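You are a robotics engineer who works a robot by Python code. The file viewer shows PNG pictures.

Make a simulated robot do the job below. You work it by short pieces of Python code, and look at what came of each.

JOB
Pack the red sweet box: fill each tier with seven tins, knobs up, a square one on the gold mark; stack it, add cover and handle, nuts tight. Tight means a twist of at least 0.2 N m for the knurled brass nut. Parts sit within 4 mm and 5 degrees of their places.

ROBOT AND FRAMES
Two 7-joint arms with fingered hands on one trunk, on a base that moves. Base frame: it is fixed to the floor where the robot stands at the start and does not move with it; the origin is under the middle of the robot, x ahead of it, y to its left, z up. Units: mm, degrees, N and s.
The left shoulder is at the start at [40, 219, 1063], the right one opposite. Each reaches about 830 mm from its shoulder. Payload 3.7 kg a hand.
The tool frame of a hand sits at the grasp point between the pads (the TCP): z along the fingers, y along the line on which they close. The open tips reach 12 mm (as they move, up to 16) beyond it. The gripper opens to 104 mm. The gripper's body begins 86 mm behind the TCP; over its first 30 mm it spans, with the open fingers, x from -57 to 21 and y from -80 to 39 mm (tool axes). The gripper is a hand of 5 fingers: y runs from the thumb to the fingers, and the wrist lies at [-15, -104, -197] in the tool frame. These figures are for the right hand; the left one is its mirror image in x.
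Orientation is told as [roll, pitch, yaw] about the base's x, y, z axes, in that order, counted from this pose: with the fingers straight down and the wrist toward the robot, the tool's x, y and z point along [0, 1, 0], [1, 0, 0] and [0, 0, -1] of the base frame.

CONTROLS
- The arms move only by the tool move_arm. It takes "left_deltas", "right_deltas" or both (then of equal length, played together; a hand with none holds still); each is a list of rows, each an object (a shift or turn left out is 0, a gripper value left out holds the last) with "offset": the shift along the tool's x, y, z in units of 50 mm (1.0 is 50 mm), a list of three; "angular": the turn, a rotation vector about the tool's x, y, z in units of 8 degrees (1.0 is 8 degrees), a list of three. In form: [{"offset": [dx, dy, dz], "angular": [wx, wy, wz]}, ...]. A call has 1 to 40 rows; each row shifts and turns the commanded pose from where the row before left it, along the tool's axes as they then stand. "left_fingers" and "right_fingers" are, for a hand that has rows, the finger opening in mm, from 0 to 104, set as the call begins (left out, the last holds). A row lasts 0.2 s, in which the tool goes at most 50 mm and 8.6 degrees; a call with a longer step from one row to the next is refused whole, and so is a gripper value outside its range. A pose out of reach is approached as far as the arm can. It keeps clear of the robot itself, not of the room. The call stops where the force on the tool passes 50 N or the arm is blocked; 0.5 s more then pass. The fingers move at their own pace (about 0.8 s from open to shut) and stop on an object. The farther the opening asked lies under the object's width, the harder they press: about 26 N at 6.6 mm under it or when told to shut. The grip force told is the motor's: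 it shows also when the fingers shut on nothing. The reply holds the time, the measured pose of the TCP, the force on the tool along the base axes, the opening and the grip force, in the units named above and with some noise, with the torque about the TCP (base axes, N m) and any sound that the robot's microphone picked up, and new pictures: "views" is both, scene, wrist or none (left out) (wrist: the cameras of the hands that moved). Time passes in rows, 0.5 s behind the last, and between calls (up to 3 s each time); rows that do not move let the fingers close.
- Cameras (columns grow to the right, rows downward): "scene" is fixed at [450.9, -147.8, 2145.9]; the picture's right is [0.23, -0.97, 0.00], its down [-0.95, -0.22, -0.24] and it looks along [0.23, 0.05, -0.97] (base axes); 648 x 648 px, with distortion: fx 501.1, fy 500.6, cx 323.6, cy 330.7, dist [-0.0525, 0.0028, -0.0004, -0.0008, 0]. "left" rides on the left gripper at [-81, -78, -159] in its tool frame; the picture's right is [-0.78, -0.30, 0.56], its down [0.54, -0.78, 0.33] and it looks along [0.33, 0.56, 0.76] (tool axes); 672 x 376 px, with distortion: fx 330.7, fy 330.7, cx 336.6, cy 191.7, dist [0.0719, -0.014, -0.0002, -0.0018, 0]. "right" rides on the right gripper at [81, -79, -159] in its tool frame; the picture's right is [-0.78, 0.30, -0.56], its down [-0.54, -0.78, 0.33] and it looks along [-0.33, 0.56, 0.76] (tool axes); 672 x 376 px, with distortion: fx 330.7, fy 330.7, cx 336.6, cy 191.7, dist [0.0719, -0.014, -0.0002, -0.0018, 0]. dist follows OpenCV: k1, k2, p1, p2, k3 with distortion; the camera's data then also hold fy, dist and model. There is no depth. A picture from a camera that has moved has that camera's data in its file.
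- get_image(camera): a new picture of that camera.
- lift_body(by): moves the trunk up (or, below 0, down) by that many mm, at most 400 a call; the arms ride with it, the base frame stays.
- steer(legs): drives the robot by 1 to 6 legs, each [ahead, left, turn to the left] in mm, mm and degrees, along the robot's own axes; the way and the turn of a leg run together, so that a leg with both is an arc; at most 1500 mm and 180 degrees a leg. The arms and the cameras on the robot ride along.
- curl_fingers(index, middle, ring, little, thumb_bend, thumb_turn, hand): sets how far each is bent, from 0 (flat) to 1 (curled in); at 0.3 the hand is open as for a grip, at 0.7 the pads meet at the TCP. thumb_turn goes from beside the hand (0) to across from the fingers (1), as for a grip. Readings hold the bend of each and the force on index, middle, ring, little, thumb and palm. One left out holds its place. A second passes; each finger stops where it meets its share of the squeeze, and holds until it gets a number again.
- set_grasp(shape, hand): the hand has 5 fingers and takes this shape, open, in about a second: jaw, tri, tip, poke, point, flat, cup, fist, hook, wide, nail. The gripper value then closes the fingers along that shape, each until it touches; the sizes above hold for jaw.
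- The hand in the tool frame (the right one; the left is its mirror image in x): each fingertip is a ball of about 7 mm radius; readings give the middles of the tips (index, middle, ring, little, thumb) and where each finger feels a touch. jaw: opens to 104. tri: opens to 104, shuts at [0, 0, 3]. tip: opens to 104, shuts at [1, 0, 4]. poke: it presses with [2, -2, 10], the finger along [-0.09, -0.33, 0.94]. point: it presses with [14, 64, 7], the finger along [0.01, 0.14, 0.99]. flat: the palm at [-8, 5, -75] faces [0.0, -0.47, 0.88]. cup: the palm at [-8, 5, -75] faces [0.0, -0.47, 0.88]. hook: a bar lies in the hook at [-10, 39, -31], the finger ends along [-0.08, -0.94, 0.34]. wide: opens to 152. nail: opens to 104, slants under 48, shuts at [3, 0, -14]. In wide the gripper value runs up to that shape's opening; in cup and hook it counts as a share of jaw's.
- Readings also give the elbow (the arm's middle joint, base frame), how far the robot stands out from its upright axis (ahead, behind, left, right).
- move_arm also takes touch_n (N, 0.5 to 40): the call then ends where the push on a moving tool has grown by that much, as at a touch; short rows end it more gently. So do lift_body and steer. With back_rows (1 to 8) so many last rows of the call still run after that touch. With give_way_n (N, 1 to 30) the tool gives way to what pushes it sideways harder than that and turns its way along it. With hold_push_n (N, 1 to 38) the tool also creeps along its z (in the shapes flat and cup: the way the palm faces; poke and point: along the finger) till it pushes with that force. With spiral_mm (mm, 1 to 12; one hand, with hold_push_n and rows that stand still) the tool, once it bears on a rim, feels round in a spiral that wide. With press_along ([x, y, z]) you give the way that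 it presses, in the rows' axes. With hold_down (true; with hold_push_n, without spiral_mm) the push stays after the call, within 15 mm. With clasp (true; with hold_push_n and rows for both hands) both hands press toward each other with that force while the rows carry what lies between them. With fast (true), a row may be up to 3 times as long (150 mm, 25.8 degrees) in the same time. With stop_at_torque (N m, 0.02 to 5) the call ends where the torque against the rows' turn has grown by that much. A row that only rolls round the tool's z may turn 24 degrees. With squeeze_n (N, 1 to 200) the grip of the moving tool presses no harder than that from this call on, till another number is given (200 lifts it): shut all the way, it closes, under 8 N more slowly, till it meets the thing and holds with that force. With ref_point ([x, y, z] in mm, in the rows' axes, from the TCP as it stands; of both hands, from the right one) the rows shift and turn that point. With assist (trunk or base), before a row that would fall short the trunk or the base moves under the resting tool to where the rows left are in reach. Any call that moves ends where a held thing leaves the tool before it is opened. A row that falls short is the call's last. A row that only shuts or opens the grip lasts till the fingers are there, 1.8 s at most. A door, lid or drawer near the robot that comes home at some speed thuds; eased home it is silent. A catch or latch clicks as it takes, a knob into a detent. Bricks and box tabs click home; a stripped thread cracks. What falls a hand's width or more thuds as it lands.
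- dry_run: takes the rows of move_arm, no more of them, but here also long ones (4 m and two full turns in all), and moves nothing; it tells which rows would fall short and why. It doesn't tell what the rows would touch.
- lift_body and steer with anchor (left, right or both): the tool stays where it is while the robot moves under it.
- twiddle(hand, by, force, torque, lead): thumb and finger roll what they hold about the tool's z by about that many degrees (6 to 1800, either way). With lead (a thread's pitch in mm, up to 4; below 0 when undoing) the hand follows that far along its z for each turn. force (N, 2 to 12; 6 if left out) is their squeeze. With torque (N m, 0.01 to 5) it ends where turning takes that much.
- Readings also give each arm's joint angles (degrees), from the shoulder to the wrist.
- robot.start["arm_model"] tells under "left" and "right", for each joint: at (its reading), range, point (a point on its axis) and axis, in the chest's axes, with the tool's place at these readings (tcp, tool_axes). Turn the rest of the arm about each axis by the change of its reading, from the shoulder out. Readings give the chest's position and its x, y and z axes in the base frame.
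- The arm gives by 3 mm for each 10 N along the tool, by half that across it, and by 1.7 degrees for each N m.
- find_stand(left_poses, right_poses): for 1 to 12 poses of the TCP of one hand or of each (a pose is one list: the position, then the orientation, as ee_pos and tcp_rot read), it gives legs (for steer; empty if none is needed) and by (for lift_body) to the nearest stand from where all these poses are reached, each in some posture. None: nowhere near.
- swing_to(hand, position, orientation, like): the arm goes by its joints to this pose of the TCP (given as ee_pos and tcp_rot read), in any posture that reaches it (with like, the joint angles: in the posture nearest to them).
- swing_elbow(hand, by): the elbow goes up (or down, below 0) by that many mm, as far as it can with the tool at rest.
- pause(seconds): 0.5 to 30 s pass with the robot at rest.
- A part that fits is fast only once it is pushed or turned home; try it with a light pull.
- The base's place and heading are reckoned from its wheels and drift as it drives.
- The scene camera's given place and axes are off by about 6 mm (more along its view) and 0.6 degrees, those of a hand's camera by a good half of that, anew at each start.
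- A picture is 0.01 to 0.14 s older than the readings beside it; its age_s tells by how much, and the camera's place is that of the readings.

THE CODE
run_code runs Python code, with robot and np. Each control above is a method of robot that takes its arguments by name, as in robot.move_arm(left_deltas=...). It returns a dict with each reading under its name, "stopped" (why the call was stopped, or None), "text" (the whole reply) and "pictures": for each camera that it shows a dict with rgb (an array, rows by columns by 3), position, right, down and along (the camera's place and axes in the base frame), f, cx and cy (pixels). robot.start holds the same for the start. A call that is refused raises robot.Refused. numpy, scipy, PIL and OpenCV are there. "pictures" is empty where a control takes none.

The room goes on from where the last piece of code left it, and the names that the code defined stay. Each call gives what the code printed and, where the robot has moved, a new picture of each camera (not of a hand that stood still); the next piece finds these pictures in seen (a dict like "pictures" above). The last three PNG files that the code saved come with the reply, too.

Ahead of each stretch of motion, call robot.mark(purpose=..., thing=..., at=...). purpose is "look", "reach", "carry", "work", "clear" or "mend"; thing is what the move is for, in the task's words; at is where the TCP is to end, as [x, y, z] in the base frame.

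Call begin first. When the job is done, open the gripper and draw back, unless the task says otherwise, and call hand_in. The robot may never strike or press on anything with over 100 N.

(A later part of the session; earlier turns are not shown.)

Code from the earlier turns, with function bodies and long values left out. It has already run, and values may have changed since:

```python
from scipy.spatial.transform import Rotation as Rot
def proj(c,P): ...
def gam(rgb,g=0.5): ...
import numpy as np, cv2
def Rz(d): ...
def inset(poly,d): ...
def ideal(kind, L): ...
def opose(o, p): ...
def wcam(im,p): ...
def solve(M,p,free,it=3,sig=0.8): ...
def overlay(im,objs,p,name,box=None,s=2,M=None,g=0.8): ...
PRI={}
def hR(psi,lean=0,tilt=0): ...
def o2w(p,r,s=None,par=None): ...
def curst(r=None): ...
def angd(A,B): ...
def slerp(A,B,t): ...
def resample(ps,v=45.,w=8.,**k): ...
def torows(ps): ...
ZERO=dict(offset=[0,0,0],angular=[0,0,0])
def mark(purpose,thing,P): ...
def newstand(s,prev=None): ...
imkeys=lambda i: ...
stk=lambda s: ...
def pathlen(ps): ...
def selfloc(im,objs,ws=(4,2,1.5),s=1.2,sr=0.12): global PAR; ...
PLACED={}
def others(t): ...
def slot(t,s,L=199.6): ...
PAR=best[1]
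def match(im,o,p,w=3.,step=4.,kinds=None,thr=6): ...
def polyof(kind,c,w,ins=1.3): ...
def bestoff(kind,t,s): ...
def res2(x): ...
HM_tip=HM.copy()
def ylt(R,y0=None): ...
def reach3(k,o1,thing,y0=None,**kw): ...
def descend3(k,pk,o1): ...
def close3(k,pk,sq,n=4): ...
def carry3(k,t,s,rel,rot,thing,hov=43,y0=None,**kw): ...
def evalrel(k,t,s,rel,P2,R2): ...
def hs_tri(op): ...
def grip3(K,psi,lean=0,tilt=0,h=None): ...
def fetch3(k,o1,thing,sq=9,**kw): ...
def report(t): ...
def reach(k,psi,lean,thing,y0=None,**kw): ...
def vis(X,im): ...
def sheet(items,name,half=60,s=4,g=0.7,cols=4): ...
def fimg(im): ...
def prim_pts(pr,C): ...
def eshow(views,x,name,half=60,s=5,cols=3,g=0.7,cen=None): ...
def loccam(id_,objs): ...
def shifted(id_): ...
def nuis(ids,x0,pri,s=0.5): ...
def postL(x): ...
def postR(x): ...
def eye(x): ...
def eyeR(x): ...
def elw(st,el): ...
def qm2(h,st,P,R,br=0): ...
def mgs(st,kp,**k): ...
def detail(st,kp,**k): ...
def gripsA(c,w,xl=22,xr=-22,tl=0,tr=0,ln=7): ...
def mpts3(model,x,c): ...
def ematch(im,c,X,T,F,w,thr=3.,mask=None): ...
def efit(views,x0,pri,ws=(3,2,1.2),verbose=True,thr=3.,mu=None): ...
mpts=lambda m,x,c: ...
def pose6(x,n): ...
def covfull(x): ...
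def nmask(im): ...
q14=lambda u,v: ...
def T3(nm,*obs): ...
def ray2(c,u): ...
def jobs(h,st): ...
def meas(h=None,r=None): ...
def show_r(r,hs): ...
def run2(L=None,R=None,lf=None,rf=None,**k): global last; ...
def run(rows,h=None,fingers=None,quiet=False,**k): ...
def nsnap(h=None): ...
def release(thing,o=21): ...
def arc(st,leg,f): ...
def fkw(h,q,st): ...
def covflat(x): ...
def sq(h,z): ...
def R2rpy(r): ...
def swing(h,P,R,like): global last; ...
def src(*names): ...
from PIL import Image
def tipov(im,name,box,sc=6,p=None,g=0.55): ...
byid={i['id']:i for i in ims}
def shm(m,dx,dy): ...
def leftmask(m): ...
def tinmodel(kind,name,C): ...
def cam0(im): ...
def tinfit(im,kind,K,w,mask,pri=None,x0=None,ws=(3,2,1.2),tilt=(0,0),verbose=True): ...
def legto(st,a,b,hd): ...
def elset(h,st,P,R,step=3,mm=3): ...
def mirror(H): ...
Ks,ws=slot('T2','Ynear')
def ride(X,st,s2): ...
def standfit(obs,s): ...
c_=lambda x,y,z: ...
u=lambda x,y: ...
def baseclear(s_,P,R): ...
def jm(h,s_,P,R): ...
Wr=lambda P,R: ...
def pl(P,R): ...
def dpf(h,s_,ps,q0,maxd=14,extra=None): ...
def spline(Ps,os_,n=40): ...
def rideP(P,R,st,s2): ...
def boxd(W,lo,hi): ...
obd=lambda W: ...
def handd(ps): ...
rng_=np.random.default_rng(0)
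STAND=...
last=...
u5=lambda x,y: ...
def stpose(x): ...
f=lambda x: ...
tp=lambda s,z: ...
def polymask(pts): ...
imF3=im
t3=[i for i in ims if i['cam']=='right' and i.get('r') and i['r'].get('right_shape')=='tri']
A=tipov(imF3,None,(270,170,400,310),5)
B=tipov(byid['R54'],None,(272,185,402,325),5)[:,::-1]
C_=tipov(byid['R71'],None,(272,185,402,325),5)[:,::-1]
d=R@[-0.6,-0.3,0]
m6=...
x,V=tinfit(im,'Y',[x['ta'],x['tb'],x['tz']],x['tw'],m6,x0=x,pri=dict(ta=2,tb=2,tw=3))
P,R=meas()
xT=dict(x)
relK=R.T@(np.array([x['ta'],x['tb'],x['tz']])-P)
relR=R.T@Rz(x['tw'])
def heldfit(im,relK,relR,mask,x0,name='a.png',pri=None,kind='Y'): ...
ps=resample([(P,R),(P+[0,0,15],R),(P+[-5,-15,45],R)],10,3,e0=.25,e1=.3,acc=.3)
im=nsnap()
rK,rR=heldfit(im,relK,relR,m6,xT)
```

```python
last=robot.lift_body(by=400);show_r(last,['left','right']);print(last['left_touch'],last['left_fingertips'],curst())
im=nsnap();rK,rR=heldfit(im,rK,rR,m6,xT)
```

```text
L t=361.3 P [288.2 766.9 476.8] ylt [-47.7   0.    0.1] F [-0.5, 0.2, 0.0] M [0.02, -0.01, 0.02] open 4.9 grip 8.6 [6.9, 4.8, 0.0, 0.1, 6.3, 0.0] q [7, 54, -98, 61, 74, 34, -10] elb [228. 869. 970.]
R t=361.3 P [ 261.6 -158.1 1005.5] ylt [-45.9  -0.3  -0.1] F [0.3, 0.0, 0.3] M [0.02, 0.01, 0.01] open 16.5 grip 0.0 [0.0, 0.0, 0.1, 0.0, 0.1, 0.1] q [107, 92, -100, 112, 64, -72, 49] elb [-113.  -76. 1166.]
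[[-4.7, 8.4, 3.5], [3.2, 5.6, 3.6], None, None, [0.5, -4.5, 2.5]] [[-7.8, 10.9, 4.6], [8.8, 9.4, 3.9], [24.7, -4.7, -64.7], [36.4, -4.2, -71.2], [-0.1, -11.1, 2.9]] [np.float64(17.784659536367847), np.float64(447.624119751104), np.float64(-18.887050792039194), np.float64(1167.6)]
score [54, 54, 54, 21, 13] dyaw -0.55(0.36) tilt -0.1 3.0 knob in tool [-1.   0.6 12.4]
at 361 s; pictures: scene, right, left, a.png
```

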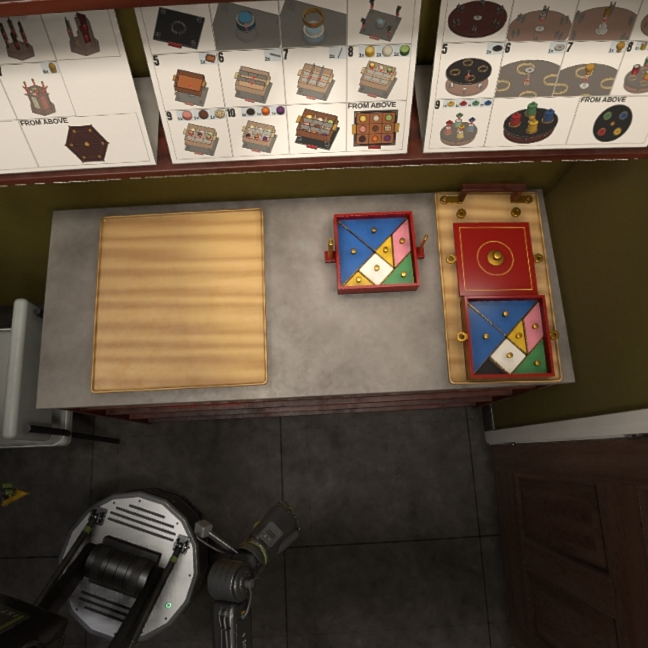

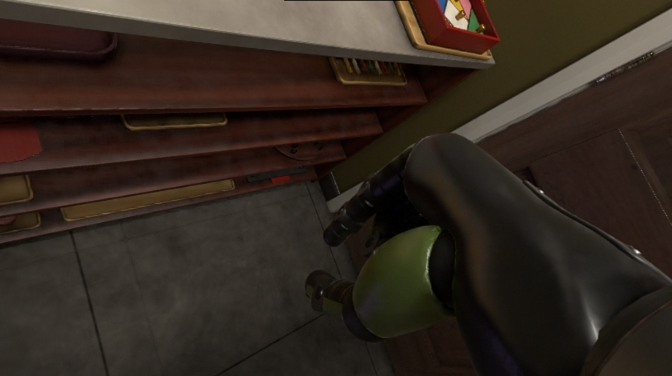

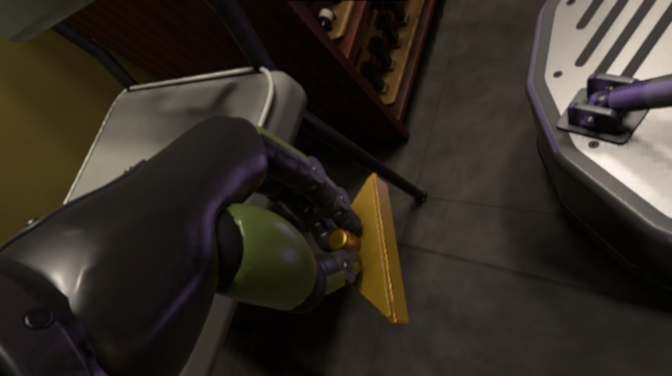

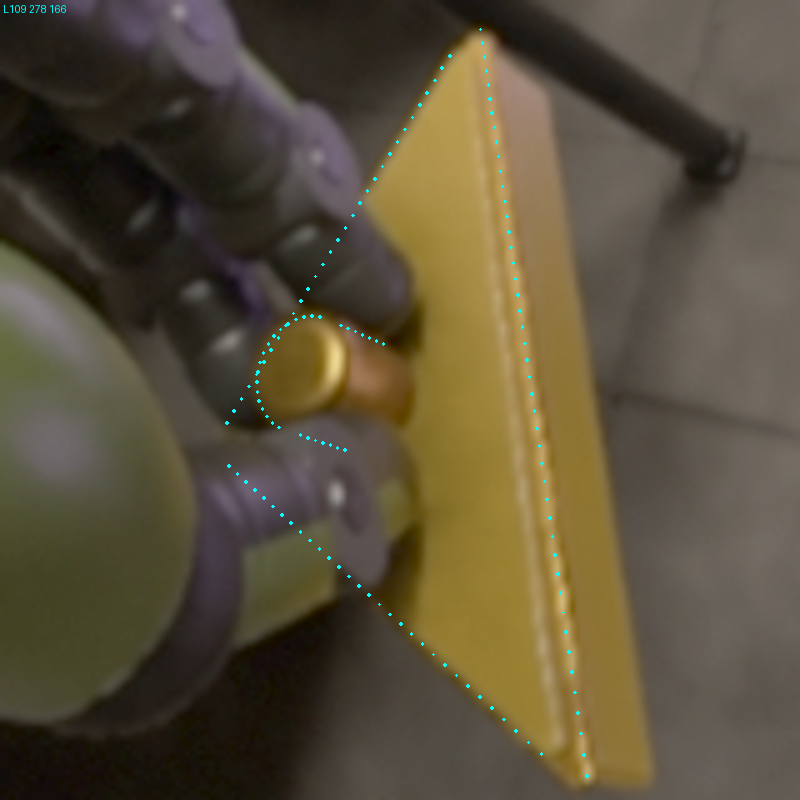

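```python
st=curst();stF=[245,-355,-31,st[3]];P,R=meas('left');Rw=R@rR;wT=np.degrees(np.arctan2(Rw[1,0],Rw[0,0]));psiS=ylt(R)[0]-1.27-wT;print('psi at slot',psiS)
PLe,RLe=rideP(Ks+[0,15,92],hR(psiS),stF,st);PRe,RRe=rideP(np.array([450,-800,1010.]),hR(0),stF,st);print(PLe,ylt(RLe),PRe,ylt(RRe))
HS=np.r_[mirror(hs_tri(8)),[[*(rK+rR@[x_,y_,-10]),12] for x_,y_ in((-19,44),(-19,-44),(25,0),(-19,0))]]
c=[];p0=ylt(R)[0];p1=ylt(RLe)[0]
for i in range(250):
    v1=[rng_.uniform(290,380),rng_.uniform(480,700),rng_.uniform(560,660)];v2=[rng_.uniform(350,440),rng_.uniform(280,480),rng_.uniform(740,860)];ps1=rng_.uniform(-70,-45);ps2=rng_.uniform(-80,-55)
    key=spline([P,v1,v2,PLe],[(p0,0,0),(ps1,0,0),(ps2,0,0),(p1,0,0)],30);hd_=handd(key)
    if hd_<35: continue
    v,Q=dpf('left',st,key,np.array(last['left_joint angles']),maxd=18,extra=lambda E:(obd(E)-60)/2)
    if Q is not None: c.append((min(v,20)*15+min(hd_,60)-pathlen(key)*0.3,round(v),round(hd_),round(pathlen(key)),np.round(v1),np.round(v2),round(ps1),round(ps2),key,Q))
c.sort(key=lambda x:-x[0]);print(len(c))
def pair(kL,kR,v=32,w=6,**k):
    "both hands, played together: the longer path sets the timing"
    from scipy.spatial.transform import Slerp
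    def cum(ks): return np.r_[0,np.cumsum([max(np.linalg.norm(a[0]-b[0])/v,angd(a[1],b[1])/w,1e-6) for a,b in zip(ks[:-1],ks[1:])])]
    sL_,sR_=cum(kL),cum(kR);T=max(sL_[-1],sR_[-1]);ramp=k.get('ramp',3);n=int(np.ceil(T+ramp));t=np.linspace(0,1,n+1);tm=(t[1:]+t[:-1])/2*n
    sp=np.minimum(1,np.minimum(tm,n-tm)/ramp+0.1);u=np.r_[0,np.cumsum(sp)];u/=u[-1];o=[]
    for ks,s in((kL,sL_),(kR,sR_)):
        X=np.array([p[0] for p in ks]);q=np.clip(u*s[-1],0,s[-1]);Rs=Slerp(s,Rot.from_matrix([p[1] for p in ks]))(q).as_matrix()
        o.append([(np.array([np.interp(a,s,X[:,j]) for j in range(3)]),r) for a,r in zip(q,Rs)])
    return o
Pr,Rr=meas('right');kR=[(Pr+(PRe-Pr)*f,slerp(Rr,RRe,f)) for f in np.linspace(0,1,10)]
for x_ in c[:4]:
    pl_,pr_=pair(x_[8],kR);t_=robot.dry_run(left_deltas=torows(pl_),right_deltas=torows(pr_))['text'];print(x_[1:8],len(pl_),t_[:200])
print(c[0][9][::3].round())
```

```text
psi at slot -76.00206251284122
[423.4 196.2 985.2] [-63.9   0.    0. ] [ 311.6   55.5 1010. ] [12.1  0.   0. ]
73
(26, 63, 790, array([306., 541., 628.]), array([394., 334., 802.]), -66, -72) 29 every row is in reach
left fingertips at the last pose, as now bent (base frame): [[356.0, 307.0, 983.0], [367.0, 320.0, 983.0], [370.0, 341.0, 1052.0], [378.0, 349.0, 1058.0], [348.0, 328.0, 984.0]]

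(22, 73, 792, array([294., 598., 577.]), array([364., 290., 849.]), -56, -77) 29 every row is in reach
left fingertips at the last pose, as now bent (base frame): [[356.0, 307.0, 983.0], [367.0, 320.0, 983.0], [371.0, 341.0, 1052.0], [379.0, 350.0, 1058.0], [348.0, 328.0, 984.0]]

(20, 83, 792, array([291., 526., 624.]), array([377., 319., 832.]), -57, -64) 29 every row is in reach
left fingertips at the last pose, as now bent (base frame): [[356.0, 307.0, 983.0], [367.0, 320.0, 983.0], [370.0, 340.0, 1052.0], [378.0, 349.0, 1058.0], [348.0, 328.0, 984.0]]

(28, 66, 799, array([308., 536., 619.]), array([377., 316., 776.]), -68, -63) 29 every row is in reach
left fingertips at the last pose, as now bent (base frame): [[356.0, 307.0, 983.0], [367.0, 320.0, 983.0], [370.0, 341.0, 1052.0], [378.0, 350.0, 1058.0], [348.0, 328.0, 984.0]]

[[   2.   54.  -87.   60.   64.   30.   -6.  211.  871.  966.]
 [ -11.   58.  -62.   82.   71.   12.  -30.  185.  896.  988.]
 [ -28.   49.  -30.   98.   45.  -13.  -23.  118.  890.  970.]
 [ -11.   56.  -50.  109.   15.  -22.   16.  186.  889.  979.]
 [  29.   58.  -90.  116.    6.  -31.   43.  294.  855. 1004.]
 [  41.   51.  -91.  118.   21.  -40.   36.  335.  816. 1005.]
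 [  57.   43.  -96.  117.   32.  -45.   37.  384.  765. 1031.]
 [  67.   35.  -95.  114.   43.  -50.   39.  415.  715. 1061.]
 [  76.   27.  -92.  110.   52.  -56.   41.  434.  667. 1095.]
 [  83.   18.  -88.  103.   60.  -63.   43.  440.  618. 1132.]]
at 361 s; pictures: scene
```

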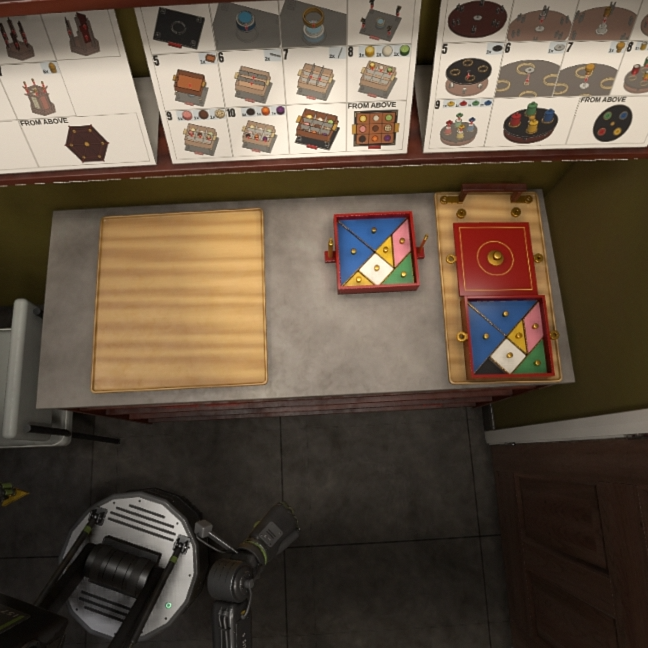

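```python
pl_,pr_=pair(c[3][8],kR)
run2(L=torows(pl_),R=torows(pr_));print(meas('left')[0]-PLe,meas('right')[0]-PRe,last['left_touch'])
im=nsnap();rK,rR=heldfit(im,rK,rR,m6,xT)
```

```text
L t=370.3 P [421.9 194.7 986.6] ylt [-63.7   0.    0.1] F [-0.4, -0.6, -0.1] M [0.01, -0.03, 0.01] open 4.9 grip 7.6 [6.6, 4.3, 0.1, 0.0, 6.1, 0.1] q [74, 9, -68, 98, 54, -80, 36] elb [ 427.  575. 1090.]
R t=370.3 P [ 308.4   55.  1009.2] ylt [12.2 -0.1  0.3] F [-0.2, 0.2, -0.2] M [0.0, -0.02, -0.01] open 16.5 grip 0.0 [0.1, 0.0, 0.0, 0.1, 0.0, 0.0] q [103, 83, -95, 127, 86, -60, 15] elb [ -59.  -88. 1180.]
[-1.6 -1.4  1.4] [-3.2 -0.6 -0.8] [[-5.8, 8.8, 4.3], [4.3, 5.8, 4.3], None, None, [0.1, -3.8, 2.9]]
score [30, 29, 22, 8, 21] dyaw 0.47(0.44) tilt 0.8 2.2 knob in tool [-0.7  0.9 12.4]
at 370 s; pictures: scene, right, left, a.png
```

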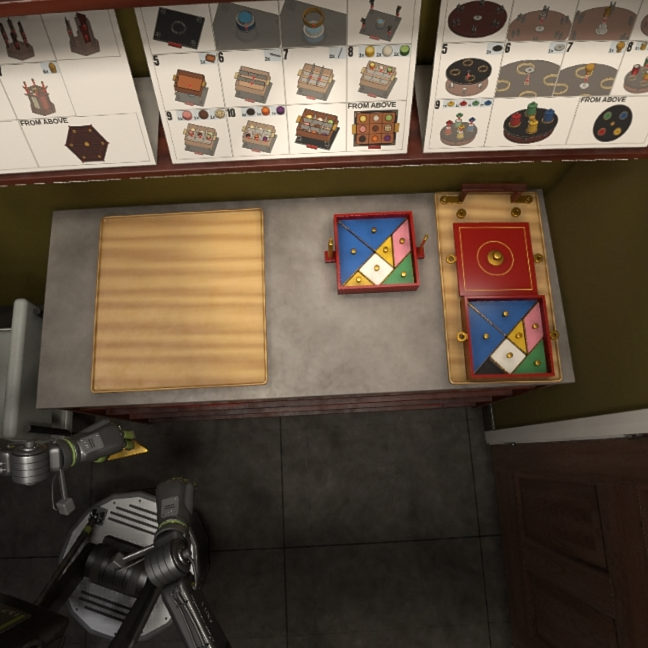

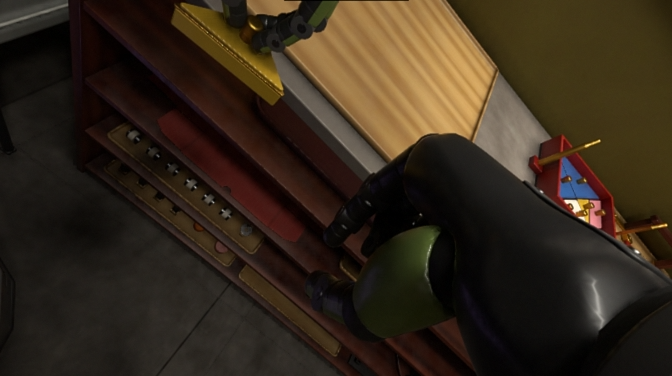

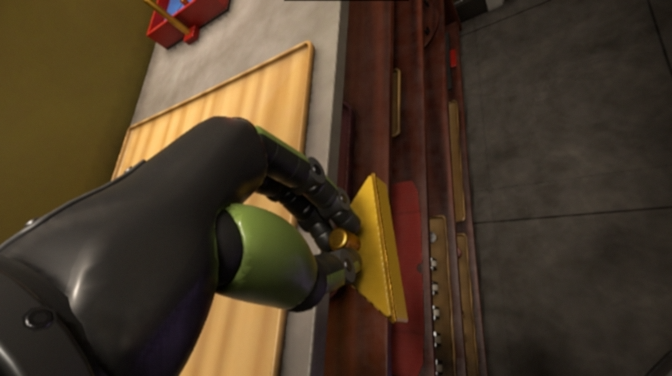

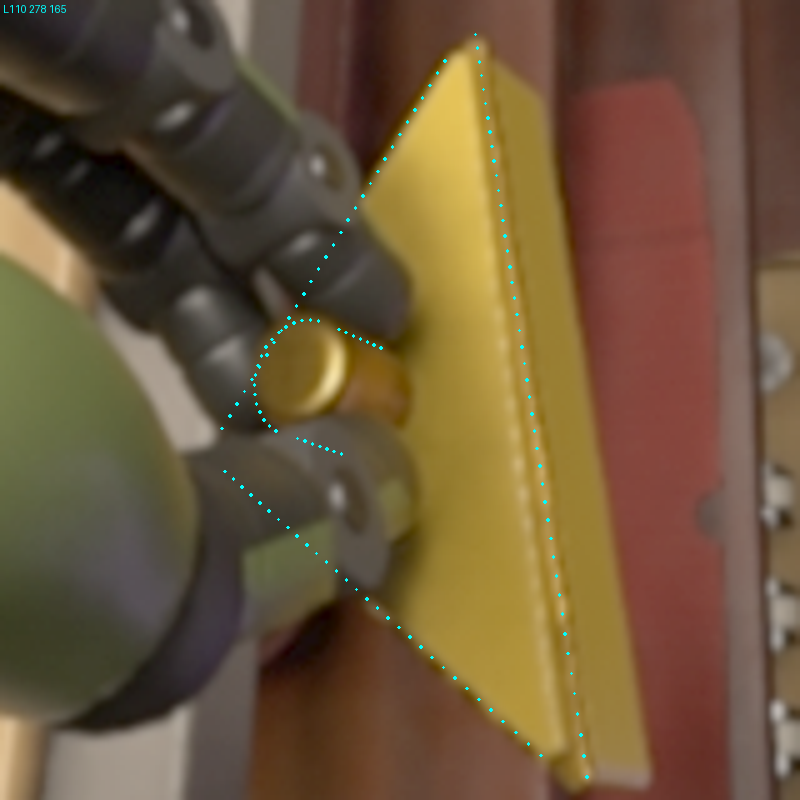

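```python
st=curst();leg=legto(st,*stF[:3]);print(np.round(leg,1))
pts={'L':meas('left')[0],'R':meas('right')[0],'eL':o2w(last['left_elbow'],np.eye(3))[0],'eR':o2w(last['right_elbow'],np.eye(3))[0]};ok=True
for f in np.linspace(0,1,7):
    s2=arc(st,leg,f);print(np.round(s2[:3]),{k_:ride(X,st,s2)[:2].round().tolist() for k_,X in pts.items()});ok&=s2[0]<250 and ride(pts['eR'],st,s2)[1]>-890
if ok:
    last=robot.steer(legs=[leg]);show_r(last,['left','right']);print(curst(),last['left_touch'])
    STAND+=1;newstand(STAND)
```

```text
[ 542.7 -630.   -12.1]
[ 19. 444. -19.] {'L': [422.0, 195.0], 'R': [308.0, 55.0], 'eL': [427.0, 575.0], 'eR': [-59.0, -88.0]}
[ 68. 314. -21.] {'L': [462.0, 51.0], 'R': [344.0, -84.0], 'eL': [481.0, 431.0], 'eR': [-29.0, -214.0]}
[113. 183. -23.] {'L': [497.0, -94.0], 'R': [374.0, -225.0], 'eL': [530.0, 286.0], 'eR': [-3.0, -341.0]}
[153.  50. -25.] {'L': [527.0, -240.0], 'R': [400.0, -367.0], 'eL': [573.0, 138.0], 'eR': [19.0, -470.0]}
[189. -84. -27.] {'L': [552.0, -387.0], 'R': [420.0, -509.0], 'eL': [611.0, -11.0], 'eR': [36.0, -599.0]}
[ 219. -219.  -29.] {'L': [572.0, -534.0], 'R': [436.0, -652.0], 'eL': [644.0, -161.0], 'eR': [49.0, -728.0]}
[ 245. -355.  -31.] {'L': [587.0, -683.0], 'R': [446.0, -796.0], 'eL': [672.0, -312.0], 'eR': [57.0, -858.0]}
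L t=375.2 P [ 577.9 -693.9  987.2] ylt [-76.1   0.    0.4] F [-0.4, -0.1, -0.3] M [0.01, -0.03, 0.0] open 5.6 grip 7.8 [5.9, 3.0, 0.1, 0.0, 6.0, 0.1] q [74, 9, -68, 98, 54, -80, 36] elb [ 663. -324. 1092.]
R t=375.2 P [ 437.8 -808.1 1007.9] ylt [-0.1 -0.   0.3] F [-0.2, 0.3, -0.6] M [0.0, 0.01, -0.01] open 16.5 grip 0.1 [0.0, 0.0, 0.1, 0.0, 0.1, 0.0] q [103, 83, -95, 127, 87, -60, 15] elb [  42. -868. 1179.]
[np.float64(236.8629088941249), np.float64(-363.7506953980602), np.float64(-31.167765285878406), np.float64(1167.9)] [[-6.1, 8.2, 3.8], [4.3, 6.1, 2.9], None, None, [-1.7, -3.8, 3.5]]
at 375 s; pictures: scene, right, left
```

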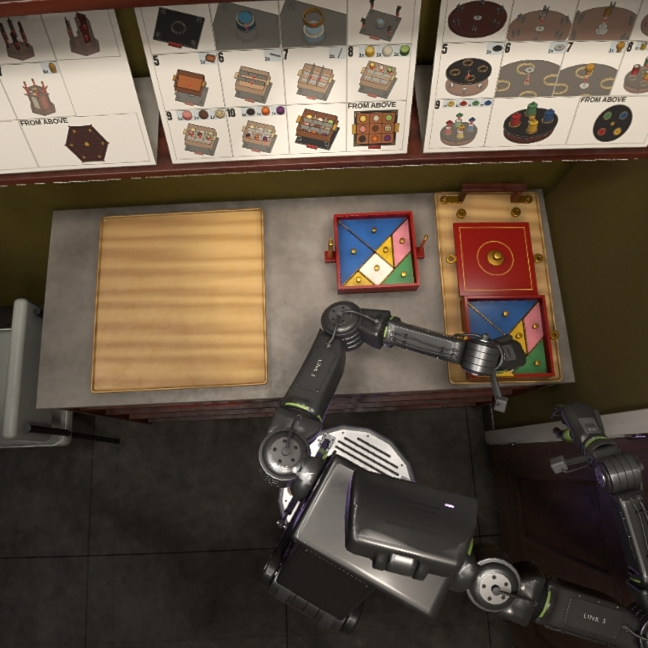

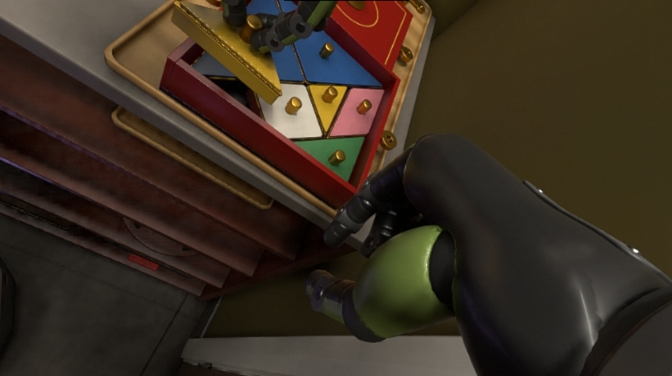

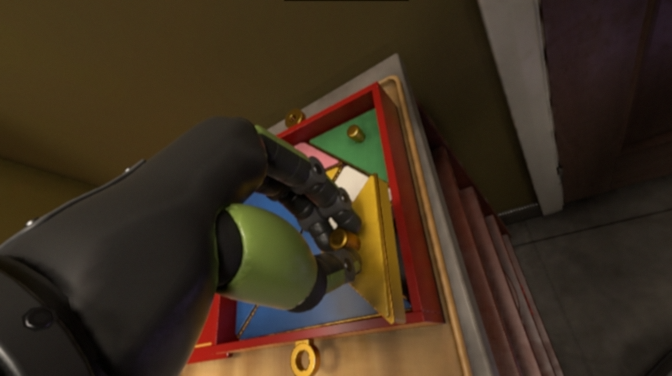

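```python
imR=nsnap('right');imL=nsnap('left');print(imR['stand'],imL['stand'])
kn=lambda o,p=None:opose(o,p or PAR)[1]+opose(o,p or PAR)[0]@[PAR['ko'+o[0]],0,15.8]
print(PLACED)
Image.fromarray(gam(imR['c']['rgb'][0:230,140:450],0.6)).resize((1550,1150),Image.BICUBIC).save('a.png')
```

```text
4 4
{('T1', 'W'): 'W1_p', ('T1', 'Bfar'): 'B4_p', ('T1', 'Bleft'): 'B2_p', ('T1', 'G'): 'G2_p', ('T1', 'Ynear'): 'Y2_p', ('T1', 'P'): 'P2_p', ('T1', 'Ymid'): 'Y3_p', ('T2', 'Bfar'): 'B3_p', ('T2', 'W'): 'W2_p', ('T2', 'Bleft'): 'B1_p', ('T2', 'G'): 'G1_p', ('T2', 'P'): 'P1_p', ('T2', 'Ymid'): 'Y4_p'}
at 375 s; pictures: a.png
```

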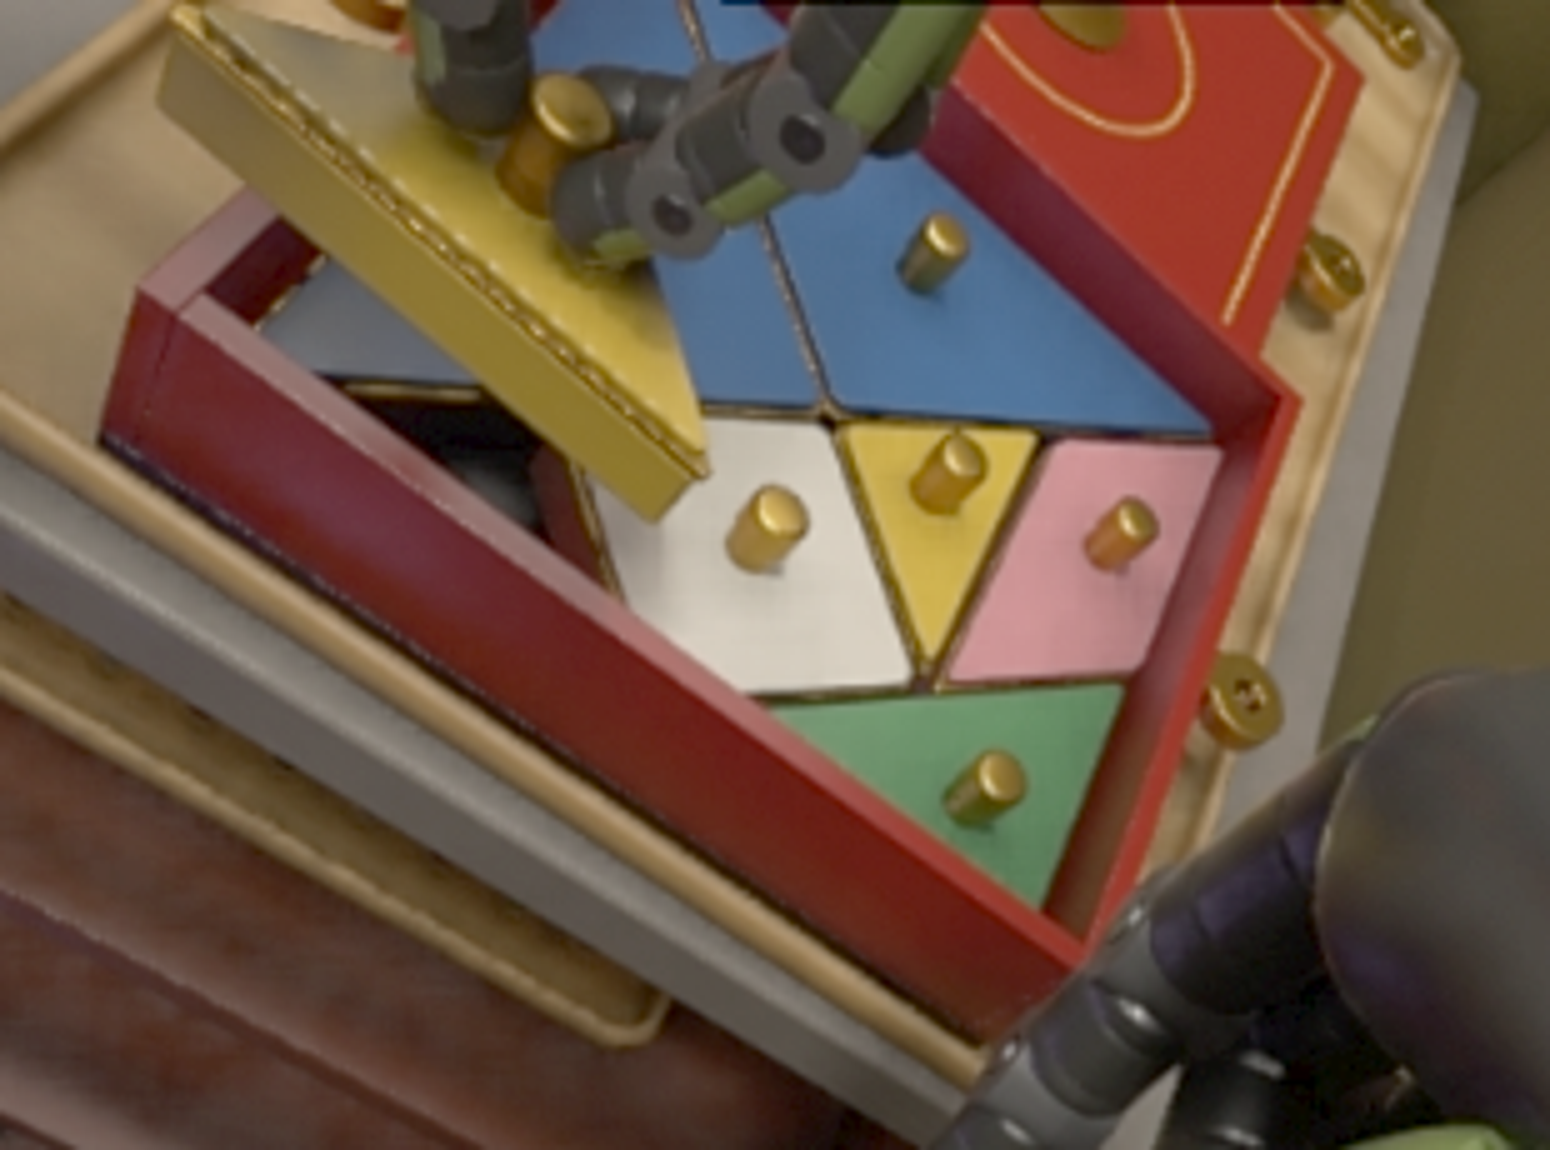

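```python
u=lambda x,y:np.array([140+x/5-.5,y/5-.5]);Rt,ct=opose('T2',PAR);c_=lambda x,y,z:ct+Rt@[x*107.3,y*107.3,z]
obs=[(imR,kn('W2_p'),u(780,513),1),(imR,kn('G1_p'),u(1002,776),1),(imR,kn('P1_p'),u(1137,518),1),(imR,kn('B3_p'),u(946,238),1),(imR,c_(-1,1,0),u(138,290),1),(imR,c_(1,-1,0),u(1300,400),1)]
standfit(obs,STAND)
mR=polymask([(170,0),(340,0),(326,32),(275,55),(284,95),(270,107),(168,22)])|HM_tip
imR['mask']=mR;imR['kinds']=('rimo_n','rimo_f','rimi_n','rimi_f','bot');objs=['T2']+others('T2');ks=stk(STAND)+imkeys(imR['id'])
p=dict(PAR)
for w in(3,2,1.5):
    M_=[(imR,o,match(imR,o,p,w=w)) for o in objs];p,sd_,r=solve(M_,p,ks)
print(len(r),np.std(r),{k_:round(p[k_]-PAR[k_],2) for k_ in ks},{k_:PRI[k_] for k_ in imkeys(imR['id'])})
PAR.update({k_:p[k_] for k_ in ks});print(curst(),meas('left')[0],meas('right')[0])
overlay(imR,objs,PAR,'a.png',(140,0,450,230),4,M_,g=0.6)
overlay(imL,objs,PAR,'b.png',(170,60,470,376),3.5,None,g=0.6)
```

```text
[ 5.7  7.3 -0.8] [ 0.8  0.4  0.6  0.7  0.4 -0.2  0.5 -0.4 -1.4 -0.3  1.3 -1. ]
442 0.22458407059001517 {'s4.a': np.float64(-4.98), 's4.b': np.float64(1.2), 's4.w': np.float64(0.5), 'R111.x': np.float64(0.0), 'R111.y': np.float64(0.0), 'R111.z': np.float64(0.21), 'R111.rx': np.float64(-0.01), 'R111.ry': np.float64(-0.08), 'R111.rz': np.float64(0.0)} {'R111.x': (0, 0.35), 'R111.y': (0, 0.35), 'R111.z': (0, 0.35), 'R111.rx': (0, 0.08), 'R111.ry': (0, 0.08), 'R111.rz': (0, 0.08)}
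[np.float64(237.32782457262576), np.float64(-352.3504900790477), np.float64(-31.473554343854794), np.float64(1167.9)] [ 576.6 -684.3  987.2] [ 435.9 -797.7 1007.9]
at 375 s; pictures: a.png, b.png
```

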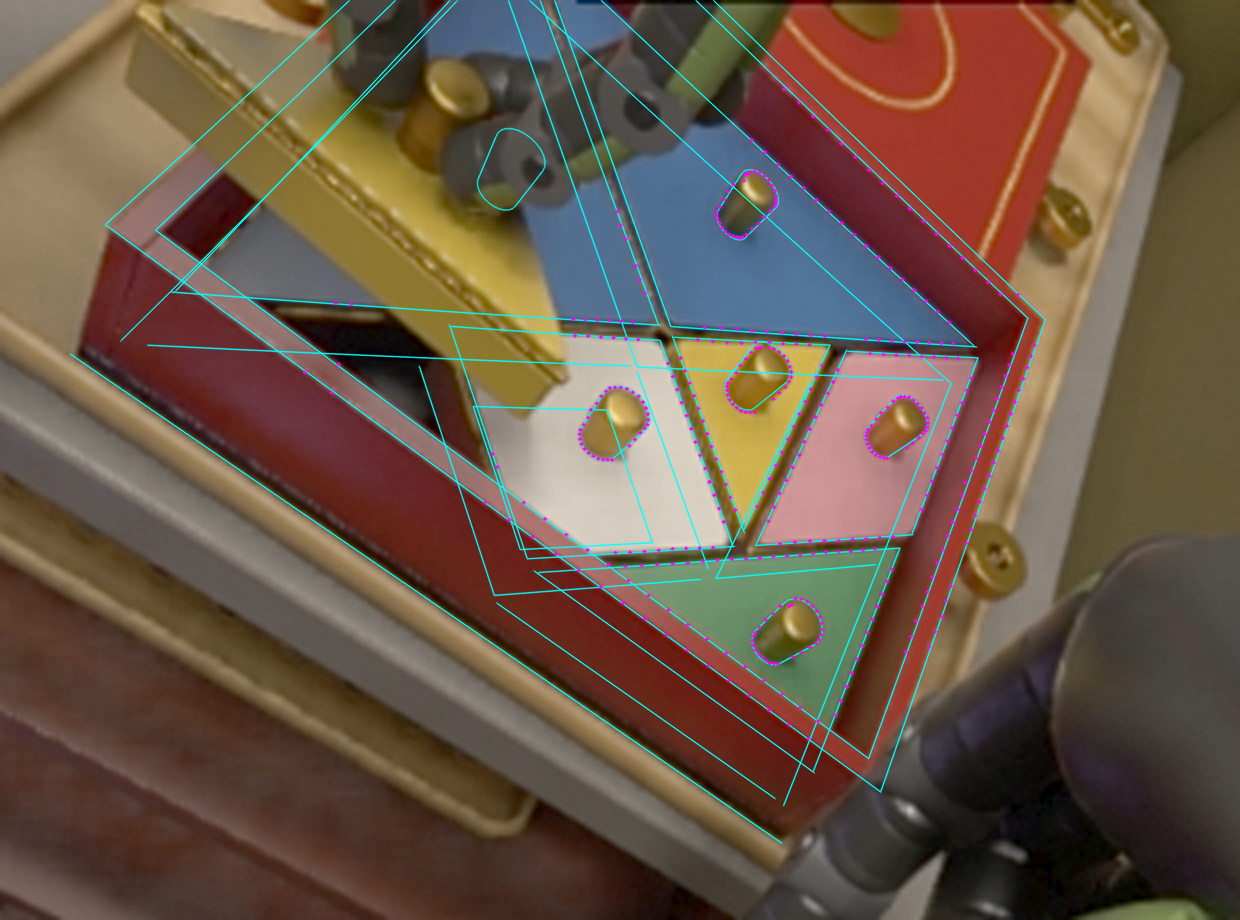

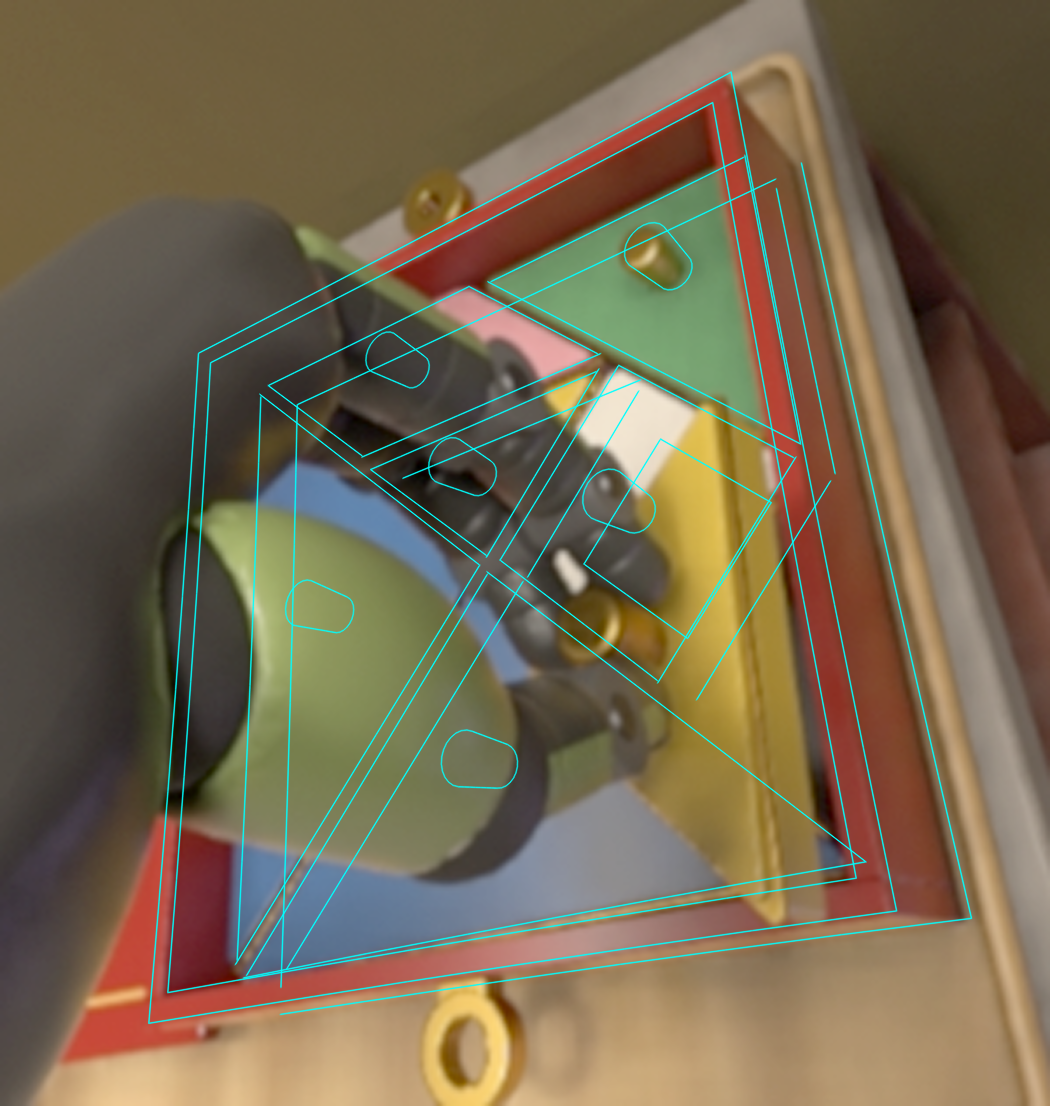

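```python
def tinmodel2(kind,name,C,knob_=True):
    m0=tinmodel(kind,name,C)
    def m(x):
        pr=m0(x);l=m0.l;R,t=pose6(x,name);t=t-R@[PAR['ko'+kind],0,0];V0=ideal(kind,PAR['L']);n=len(V0);Vb=inset(V0,x['bi'])
        for i in range(n):
            j=(i+1)%n;e=V0[j]-V0[i];Ln=np.linalg.norm(e);e=e/Ln;nn=np.array([e[1],-e[0]])
            if nn@V0[i]<0: nn=-nn
            if nn@(l[:2]-V0[i])/l[2]>0.2: pr.append(('l',R,t,(*(Vb[i]+5*e),-20),(*(Vb[j]-5*e),-20),int(Ln/2.5)))
        return pr
    return m
def sphmask(cam,W,r,pad=2):
    m=np.zeros((376,672),np.uint8);uv=proj(cam,W);d=(W-cam['position'])@cam['along']
    for u_,d_,r_ in zip(uv,d,r):
        if d_>30 and abs(u_).max()<1500: cv2.circle(m,(int(u_[0]),int(u_[1])),int(331*r_/d_*1.1+pad),1,-1)
    return m.astype(bool)
def hullmask(cam,X,pad=4):
    m=np.zeros((376,672),np.uint8);cv2.fillConvexPoly(m,cv2.convexHull(np.clip(proj(cam,X),-2000,2000).astype(np.int32)),1);return cv2.dilate(m,np.ones((2*pad+1,)*2,np.uint8)).astype(bool)
def stereoY(rK,rR,x0):
    imR=nsnap('right');imL=nsnap('left');P,R=meas('left');Hs=mirror(hs_tri(6));K=P+R@rK;Rw=R@rR
    Pl=polyof('Y',np.zeros(3),0)-[4.42,0];X=np.r_[np.c_[Pl,np.zeros(6)],np.c_[Pl,np.zeros(6)-20],[[0,0,16]]]@Rw.T+K
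    hR_=sphmask(cam0(imR),Hs[:,:3]@R.T+P,Hs[:,3]+1.5);cams=[]
    for im_,hm in((imR,hR_|HM_tip),(imL,m6)):
        im_['mask']=hm|hullmask(cam0(im_),X);im_['kinds']=('rimo_n','rimo_f','rimi_n','rimi_f','bot')
        P2,R2=selfloc(im_,['T2']+others('T2'),s=1.5,sr=0.25,ws=(4,2.5,1.5));cams.append(wcam(im_,selfloc.p))
    K=P2+R2@rK;Rw=R2@rR;w=np.degrees(np.arctan2(Rw[1,0],Rw[0,0]));v=np.degrees(Rot.from_matrix(Rw@Rz(w).T).as_rotvec())
    x=dict(x0);x.setdefault('bi',1.27);x.update({'ta':K[0],'tb':K[1],'tz':K[2],'tw':w,'trx':v[0],'try':v[1]})
    Hs2=Hs[(Hs[:,2]>-40)];hR2=sphmask(cams[0],Hs2[:,:3]@R2.T+P2,Hs2[:,3],1)
    V=[(imR,cams[0],tinmodel2('Y','t',cams[0]['position']),hR2),(imL,cams[1],tinmodel2('Y','t',cams[1]['position']),m6)]
    x=efit(V,x,{'ta':2,'tb':2,'tz':3,'tw':3,'trx':3,'try':3,'ri':.4,'fi':.4,'bi':.3},ws=(4,2.5,1.5,1.2));eshow(V,x,'a.png',85,5,2,0.6)
    Rw,K=pose6(x,'t');Ks,ws=slot('T2','Ynear');print('knob - slot',K-Ks,'yaw err %.2f'%(x['tw']-ws),'tilt %.1f %.1f'%(x['trx'],x['try']),'knob in tool',R2.T@(K-P2))
    stereoY.ims=(imR,imL);return x,R2.T@(K-P2),R2.T@Rw,P2,R2
xS,rK2,rR2,P2,R2=stereoY(rK,rR,xT)
bestoff('Y','T2','Ynear')
```

```text
selfloc n=24 res 0.72 dTCP [-2.4 -0.3  0.8] drot [-0.12, 0.01, 0.02] sd [1.02, 1.25, 1.3]
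selfloc n=191 res 0.50 dTCP [-1.9  1.8  2.6] drot [0.23, 0.14, -0.22] sd [0.75, 0.89, 0.74]
n [131, 102] res 0.35 ta=579.81(0.23) tb=-686.12(0.09) tz=966.36(0.18) tw=-3.90(0.20) trx=1.31(0.26) try=5.65(0.45) ri=1.71(0.22) fi=1.71(0.16) bi=0.54(0.21)
knob - slot [-9.  14.8 73.2] yaw err -2.63 tilt 1.3 5.6 knob in tool [ 4.2  5.  23.3]
best offset [ 0.1 -1.   0.1] gaps [1.7 7.2 2.  1.8]
at 375 s; pictures: a.png
```

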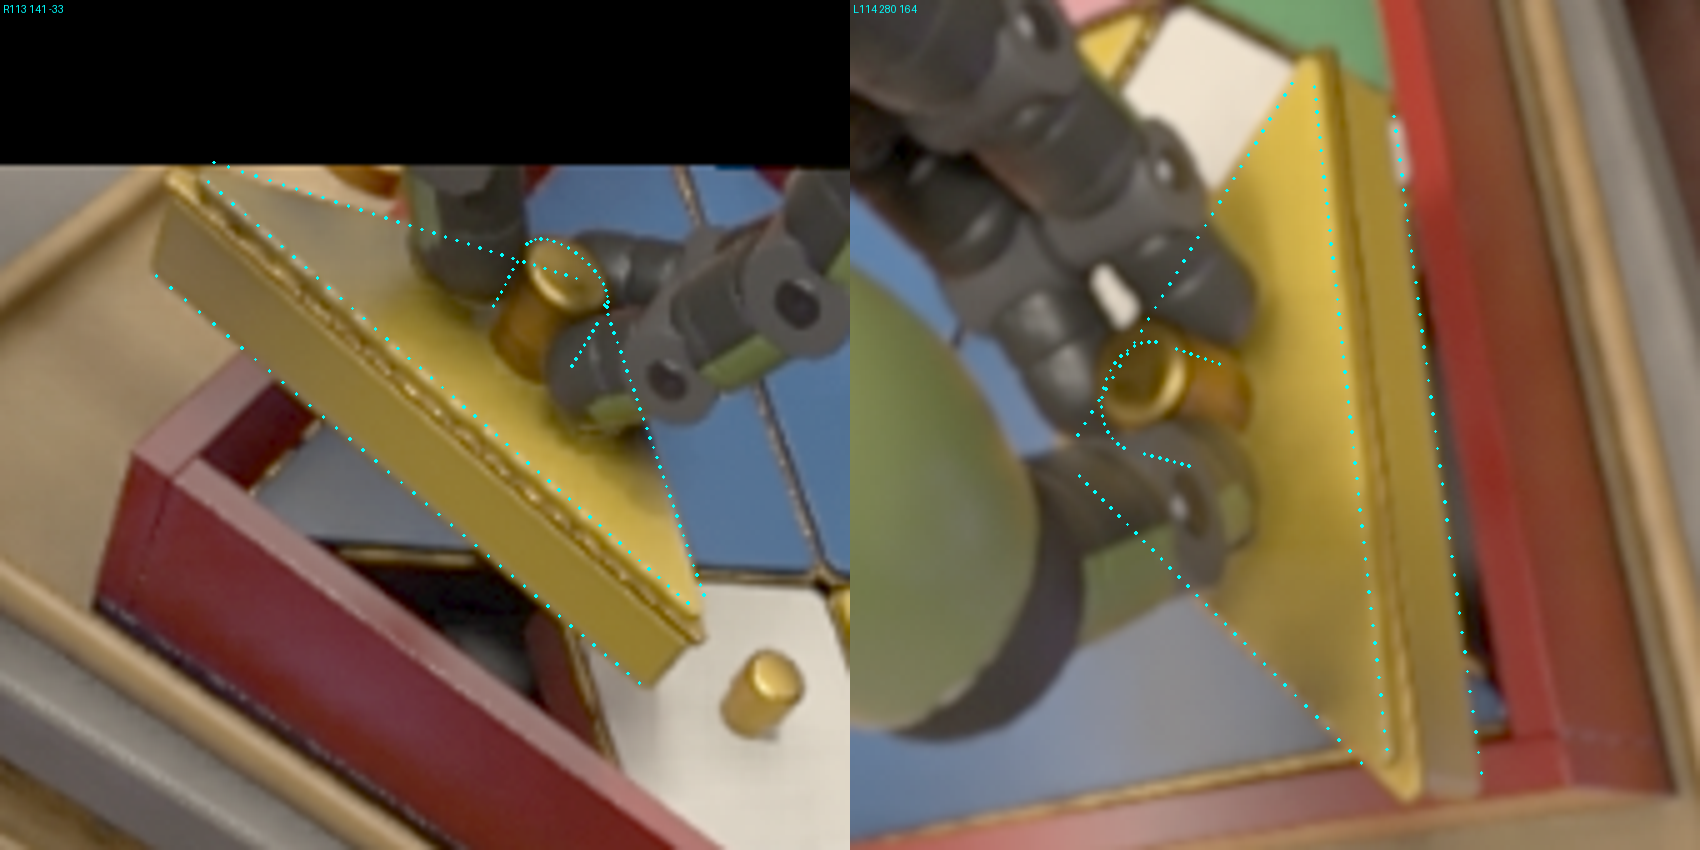

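```python
def silmodel(kind,name,C):
    def m(x):
        R,t=pose6(x,name);K=t;t=t-R@[PAR['ko'+kind],0,0];pr=[];l=m.l if hasattr(m,'l') else R.T@(C-t);m.l=l
        V0=ideal(kind,PAR['L']);n=len(V0);Vb=inset(V0,x['bi']);Vf=inset(V0,x['fi'])
        for i in range(n):
            j=(i+1)%n;e=V0[j]-V0[i];Ln=np.linalg.norm(e);e=e/Ln;nn=np.array([e[1],-e[0]])
            if nn@V0[i]<0: nn=-nn
            tn=nn@(l[:2]-V0[i])/l[2];N=int(Ln/2.2)
            if tn>0.15: pr.append(('l',R,t,(*(Vb[i]+6*e),-20),(*(Vb[j]-6*e),-20),N))
            elif tn>-0.35: pr.append(('l',R,t,(*(Vb[i]+6*e),-2),(*(Vb[j]-6*e),-2),N))
            else: pr.append(('l',R,t,(*(Vf[i]+6*e),0),(*(Vf[j]-6*e),0),N))
        for s in(1,-1): pr.append(('l',R,t,(-14.3,s*x['ey'],-4),(-14.3,s*x['ey'],-18),7))
        return pr+[('c',R,K,x['kz'],x['kR'],95,265),('s',R,K,7,13,x['kR'],5)]
    return m
def stereoY(rK,rR,x0,d0=(0,0,0),show=True):
    imR=nsnap('right');imL=nsnap('left');P,R=meas('left');Hs=mirror(hs_tri(6));K=P+R@rK;Rw=R@rR
    Pl=polyof('Y',np.zeros(3),0)-[4.42,0];X=np.r_[np.c_[Pl,np.zeros(6)],np.c_[Pl,np.zeros(6)-20],[[0,0,16]]]@Rw.T+K
    Hs=Hs[Hs[:,2]>-70];hR_=sphmask(cam0(imR),Hs[:,:3]@R.T+P,Hs[:,3],1);cams=[];stereoY.m=hR_
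    for im_,hm in((imR,hR_|HM_tip),(imL,m6)):
        im_['mask']=hm|hullmask(cam0(im_),X);im_['kinds']=('rimo_n','rimo_f','rimi_n','rimi_f','bot')
        P2,R2=selfloc(im_,['T2']+others('T2'),s=1.0 if im_ is imR else 1.5,sr=0.12 if im_ is imR else 0.25,ws=(4,2.5,1.5));cams.append(wcam(im_,selfloc.p))
    K=P2+R2@rK+d0;Rw=R2@rR;w=np.degrees(np.arctan2(Rw[1,0],Rw[0,0]));v=np.degrees(Rot.from_matrix(Rw@Rz(w).T).as_rotvec())
    x=dict(x0);x.setdefault('bi',1.27);x.setdefault('ey',44.5);x.update({'ta':K[0],'tb':K[1],'tz':K[2],'tw':w,'trx':v[0],'try':v[1]})
    Hs2=Hs[(Hs[:,2]>-40)];hR2=sphmask(cams[0],Hs2[:,:3]@R2.T+P2,Hs2[:,3]-1,0)
    V=[(imR,cams[0],silmodel('Y','t',cams[0]['position']),hR2),(imL,cams[1],silmodel('Y','t',cams[1]['position']),m6)]
    x=efit(V,x,{'ta':2,'tb':2,'tz':2,'tw':3,'trx':3,'try':3,'fi':.3,'bi':.3,'ey':.5},ws=(3,2,1.5,1.2));eshow(V,x,'a.png',85,5,2,0.6)
    Rw,K=pose6(x,'t');Ks,ws=slot('T2','Ynear');print('knob - slot',K-Ks,'yaw err %.2f'%(x['tw']-ws),'tilt %.1f %.1f'%(x['trx'],x['try']),'knob in tool',R2.T@(K-P2))
    stereoY.ims=(imR,imL);stereoY.cams=cams;return x,R2.T@(K-P2),R2.T@Rw,P2,R2
xT['fi']=2.2
xS,rK2,rR2,P2,R2=stereoY(rK,rR,xT)
```

```text
selfloc n=444 res 0.22 dTCP [0.  0.  0.7] drot [-0.01, -0.07, 0.0] sd [0.4, 0.59, 0.65]
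selfloc n=186 res 0.45 dTCP [-1.9  1.7  2.5] drot [0.22, 0.12, -0.21] sd [0.76, 0.89, 0.74]
n [92, 84] res 0.42 ta=574.94(0.13) tb=-684.69(0.09) tz=974.50(0.20) tw=-4.19(0.17) trx=0.51(0.29) try=-1.77(0.44) fi=1.41(0.14) bi=0.75(0.09) ey=45.19(0.11)
knob - slot [-13.9  16.3  81.3] yaw err -2.92 tilt 0.5 -1.8 knob in tool [-0.2  2.3 15.2]
at 375 s; pictures: a.png
```

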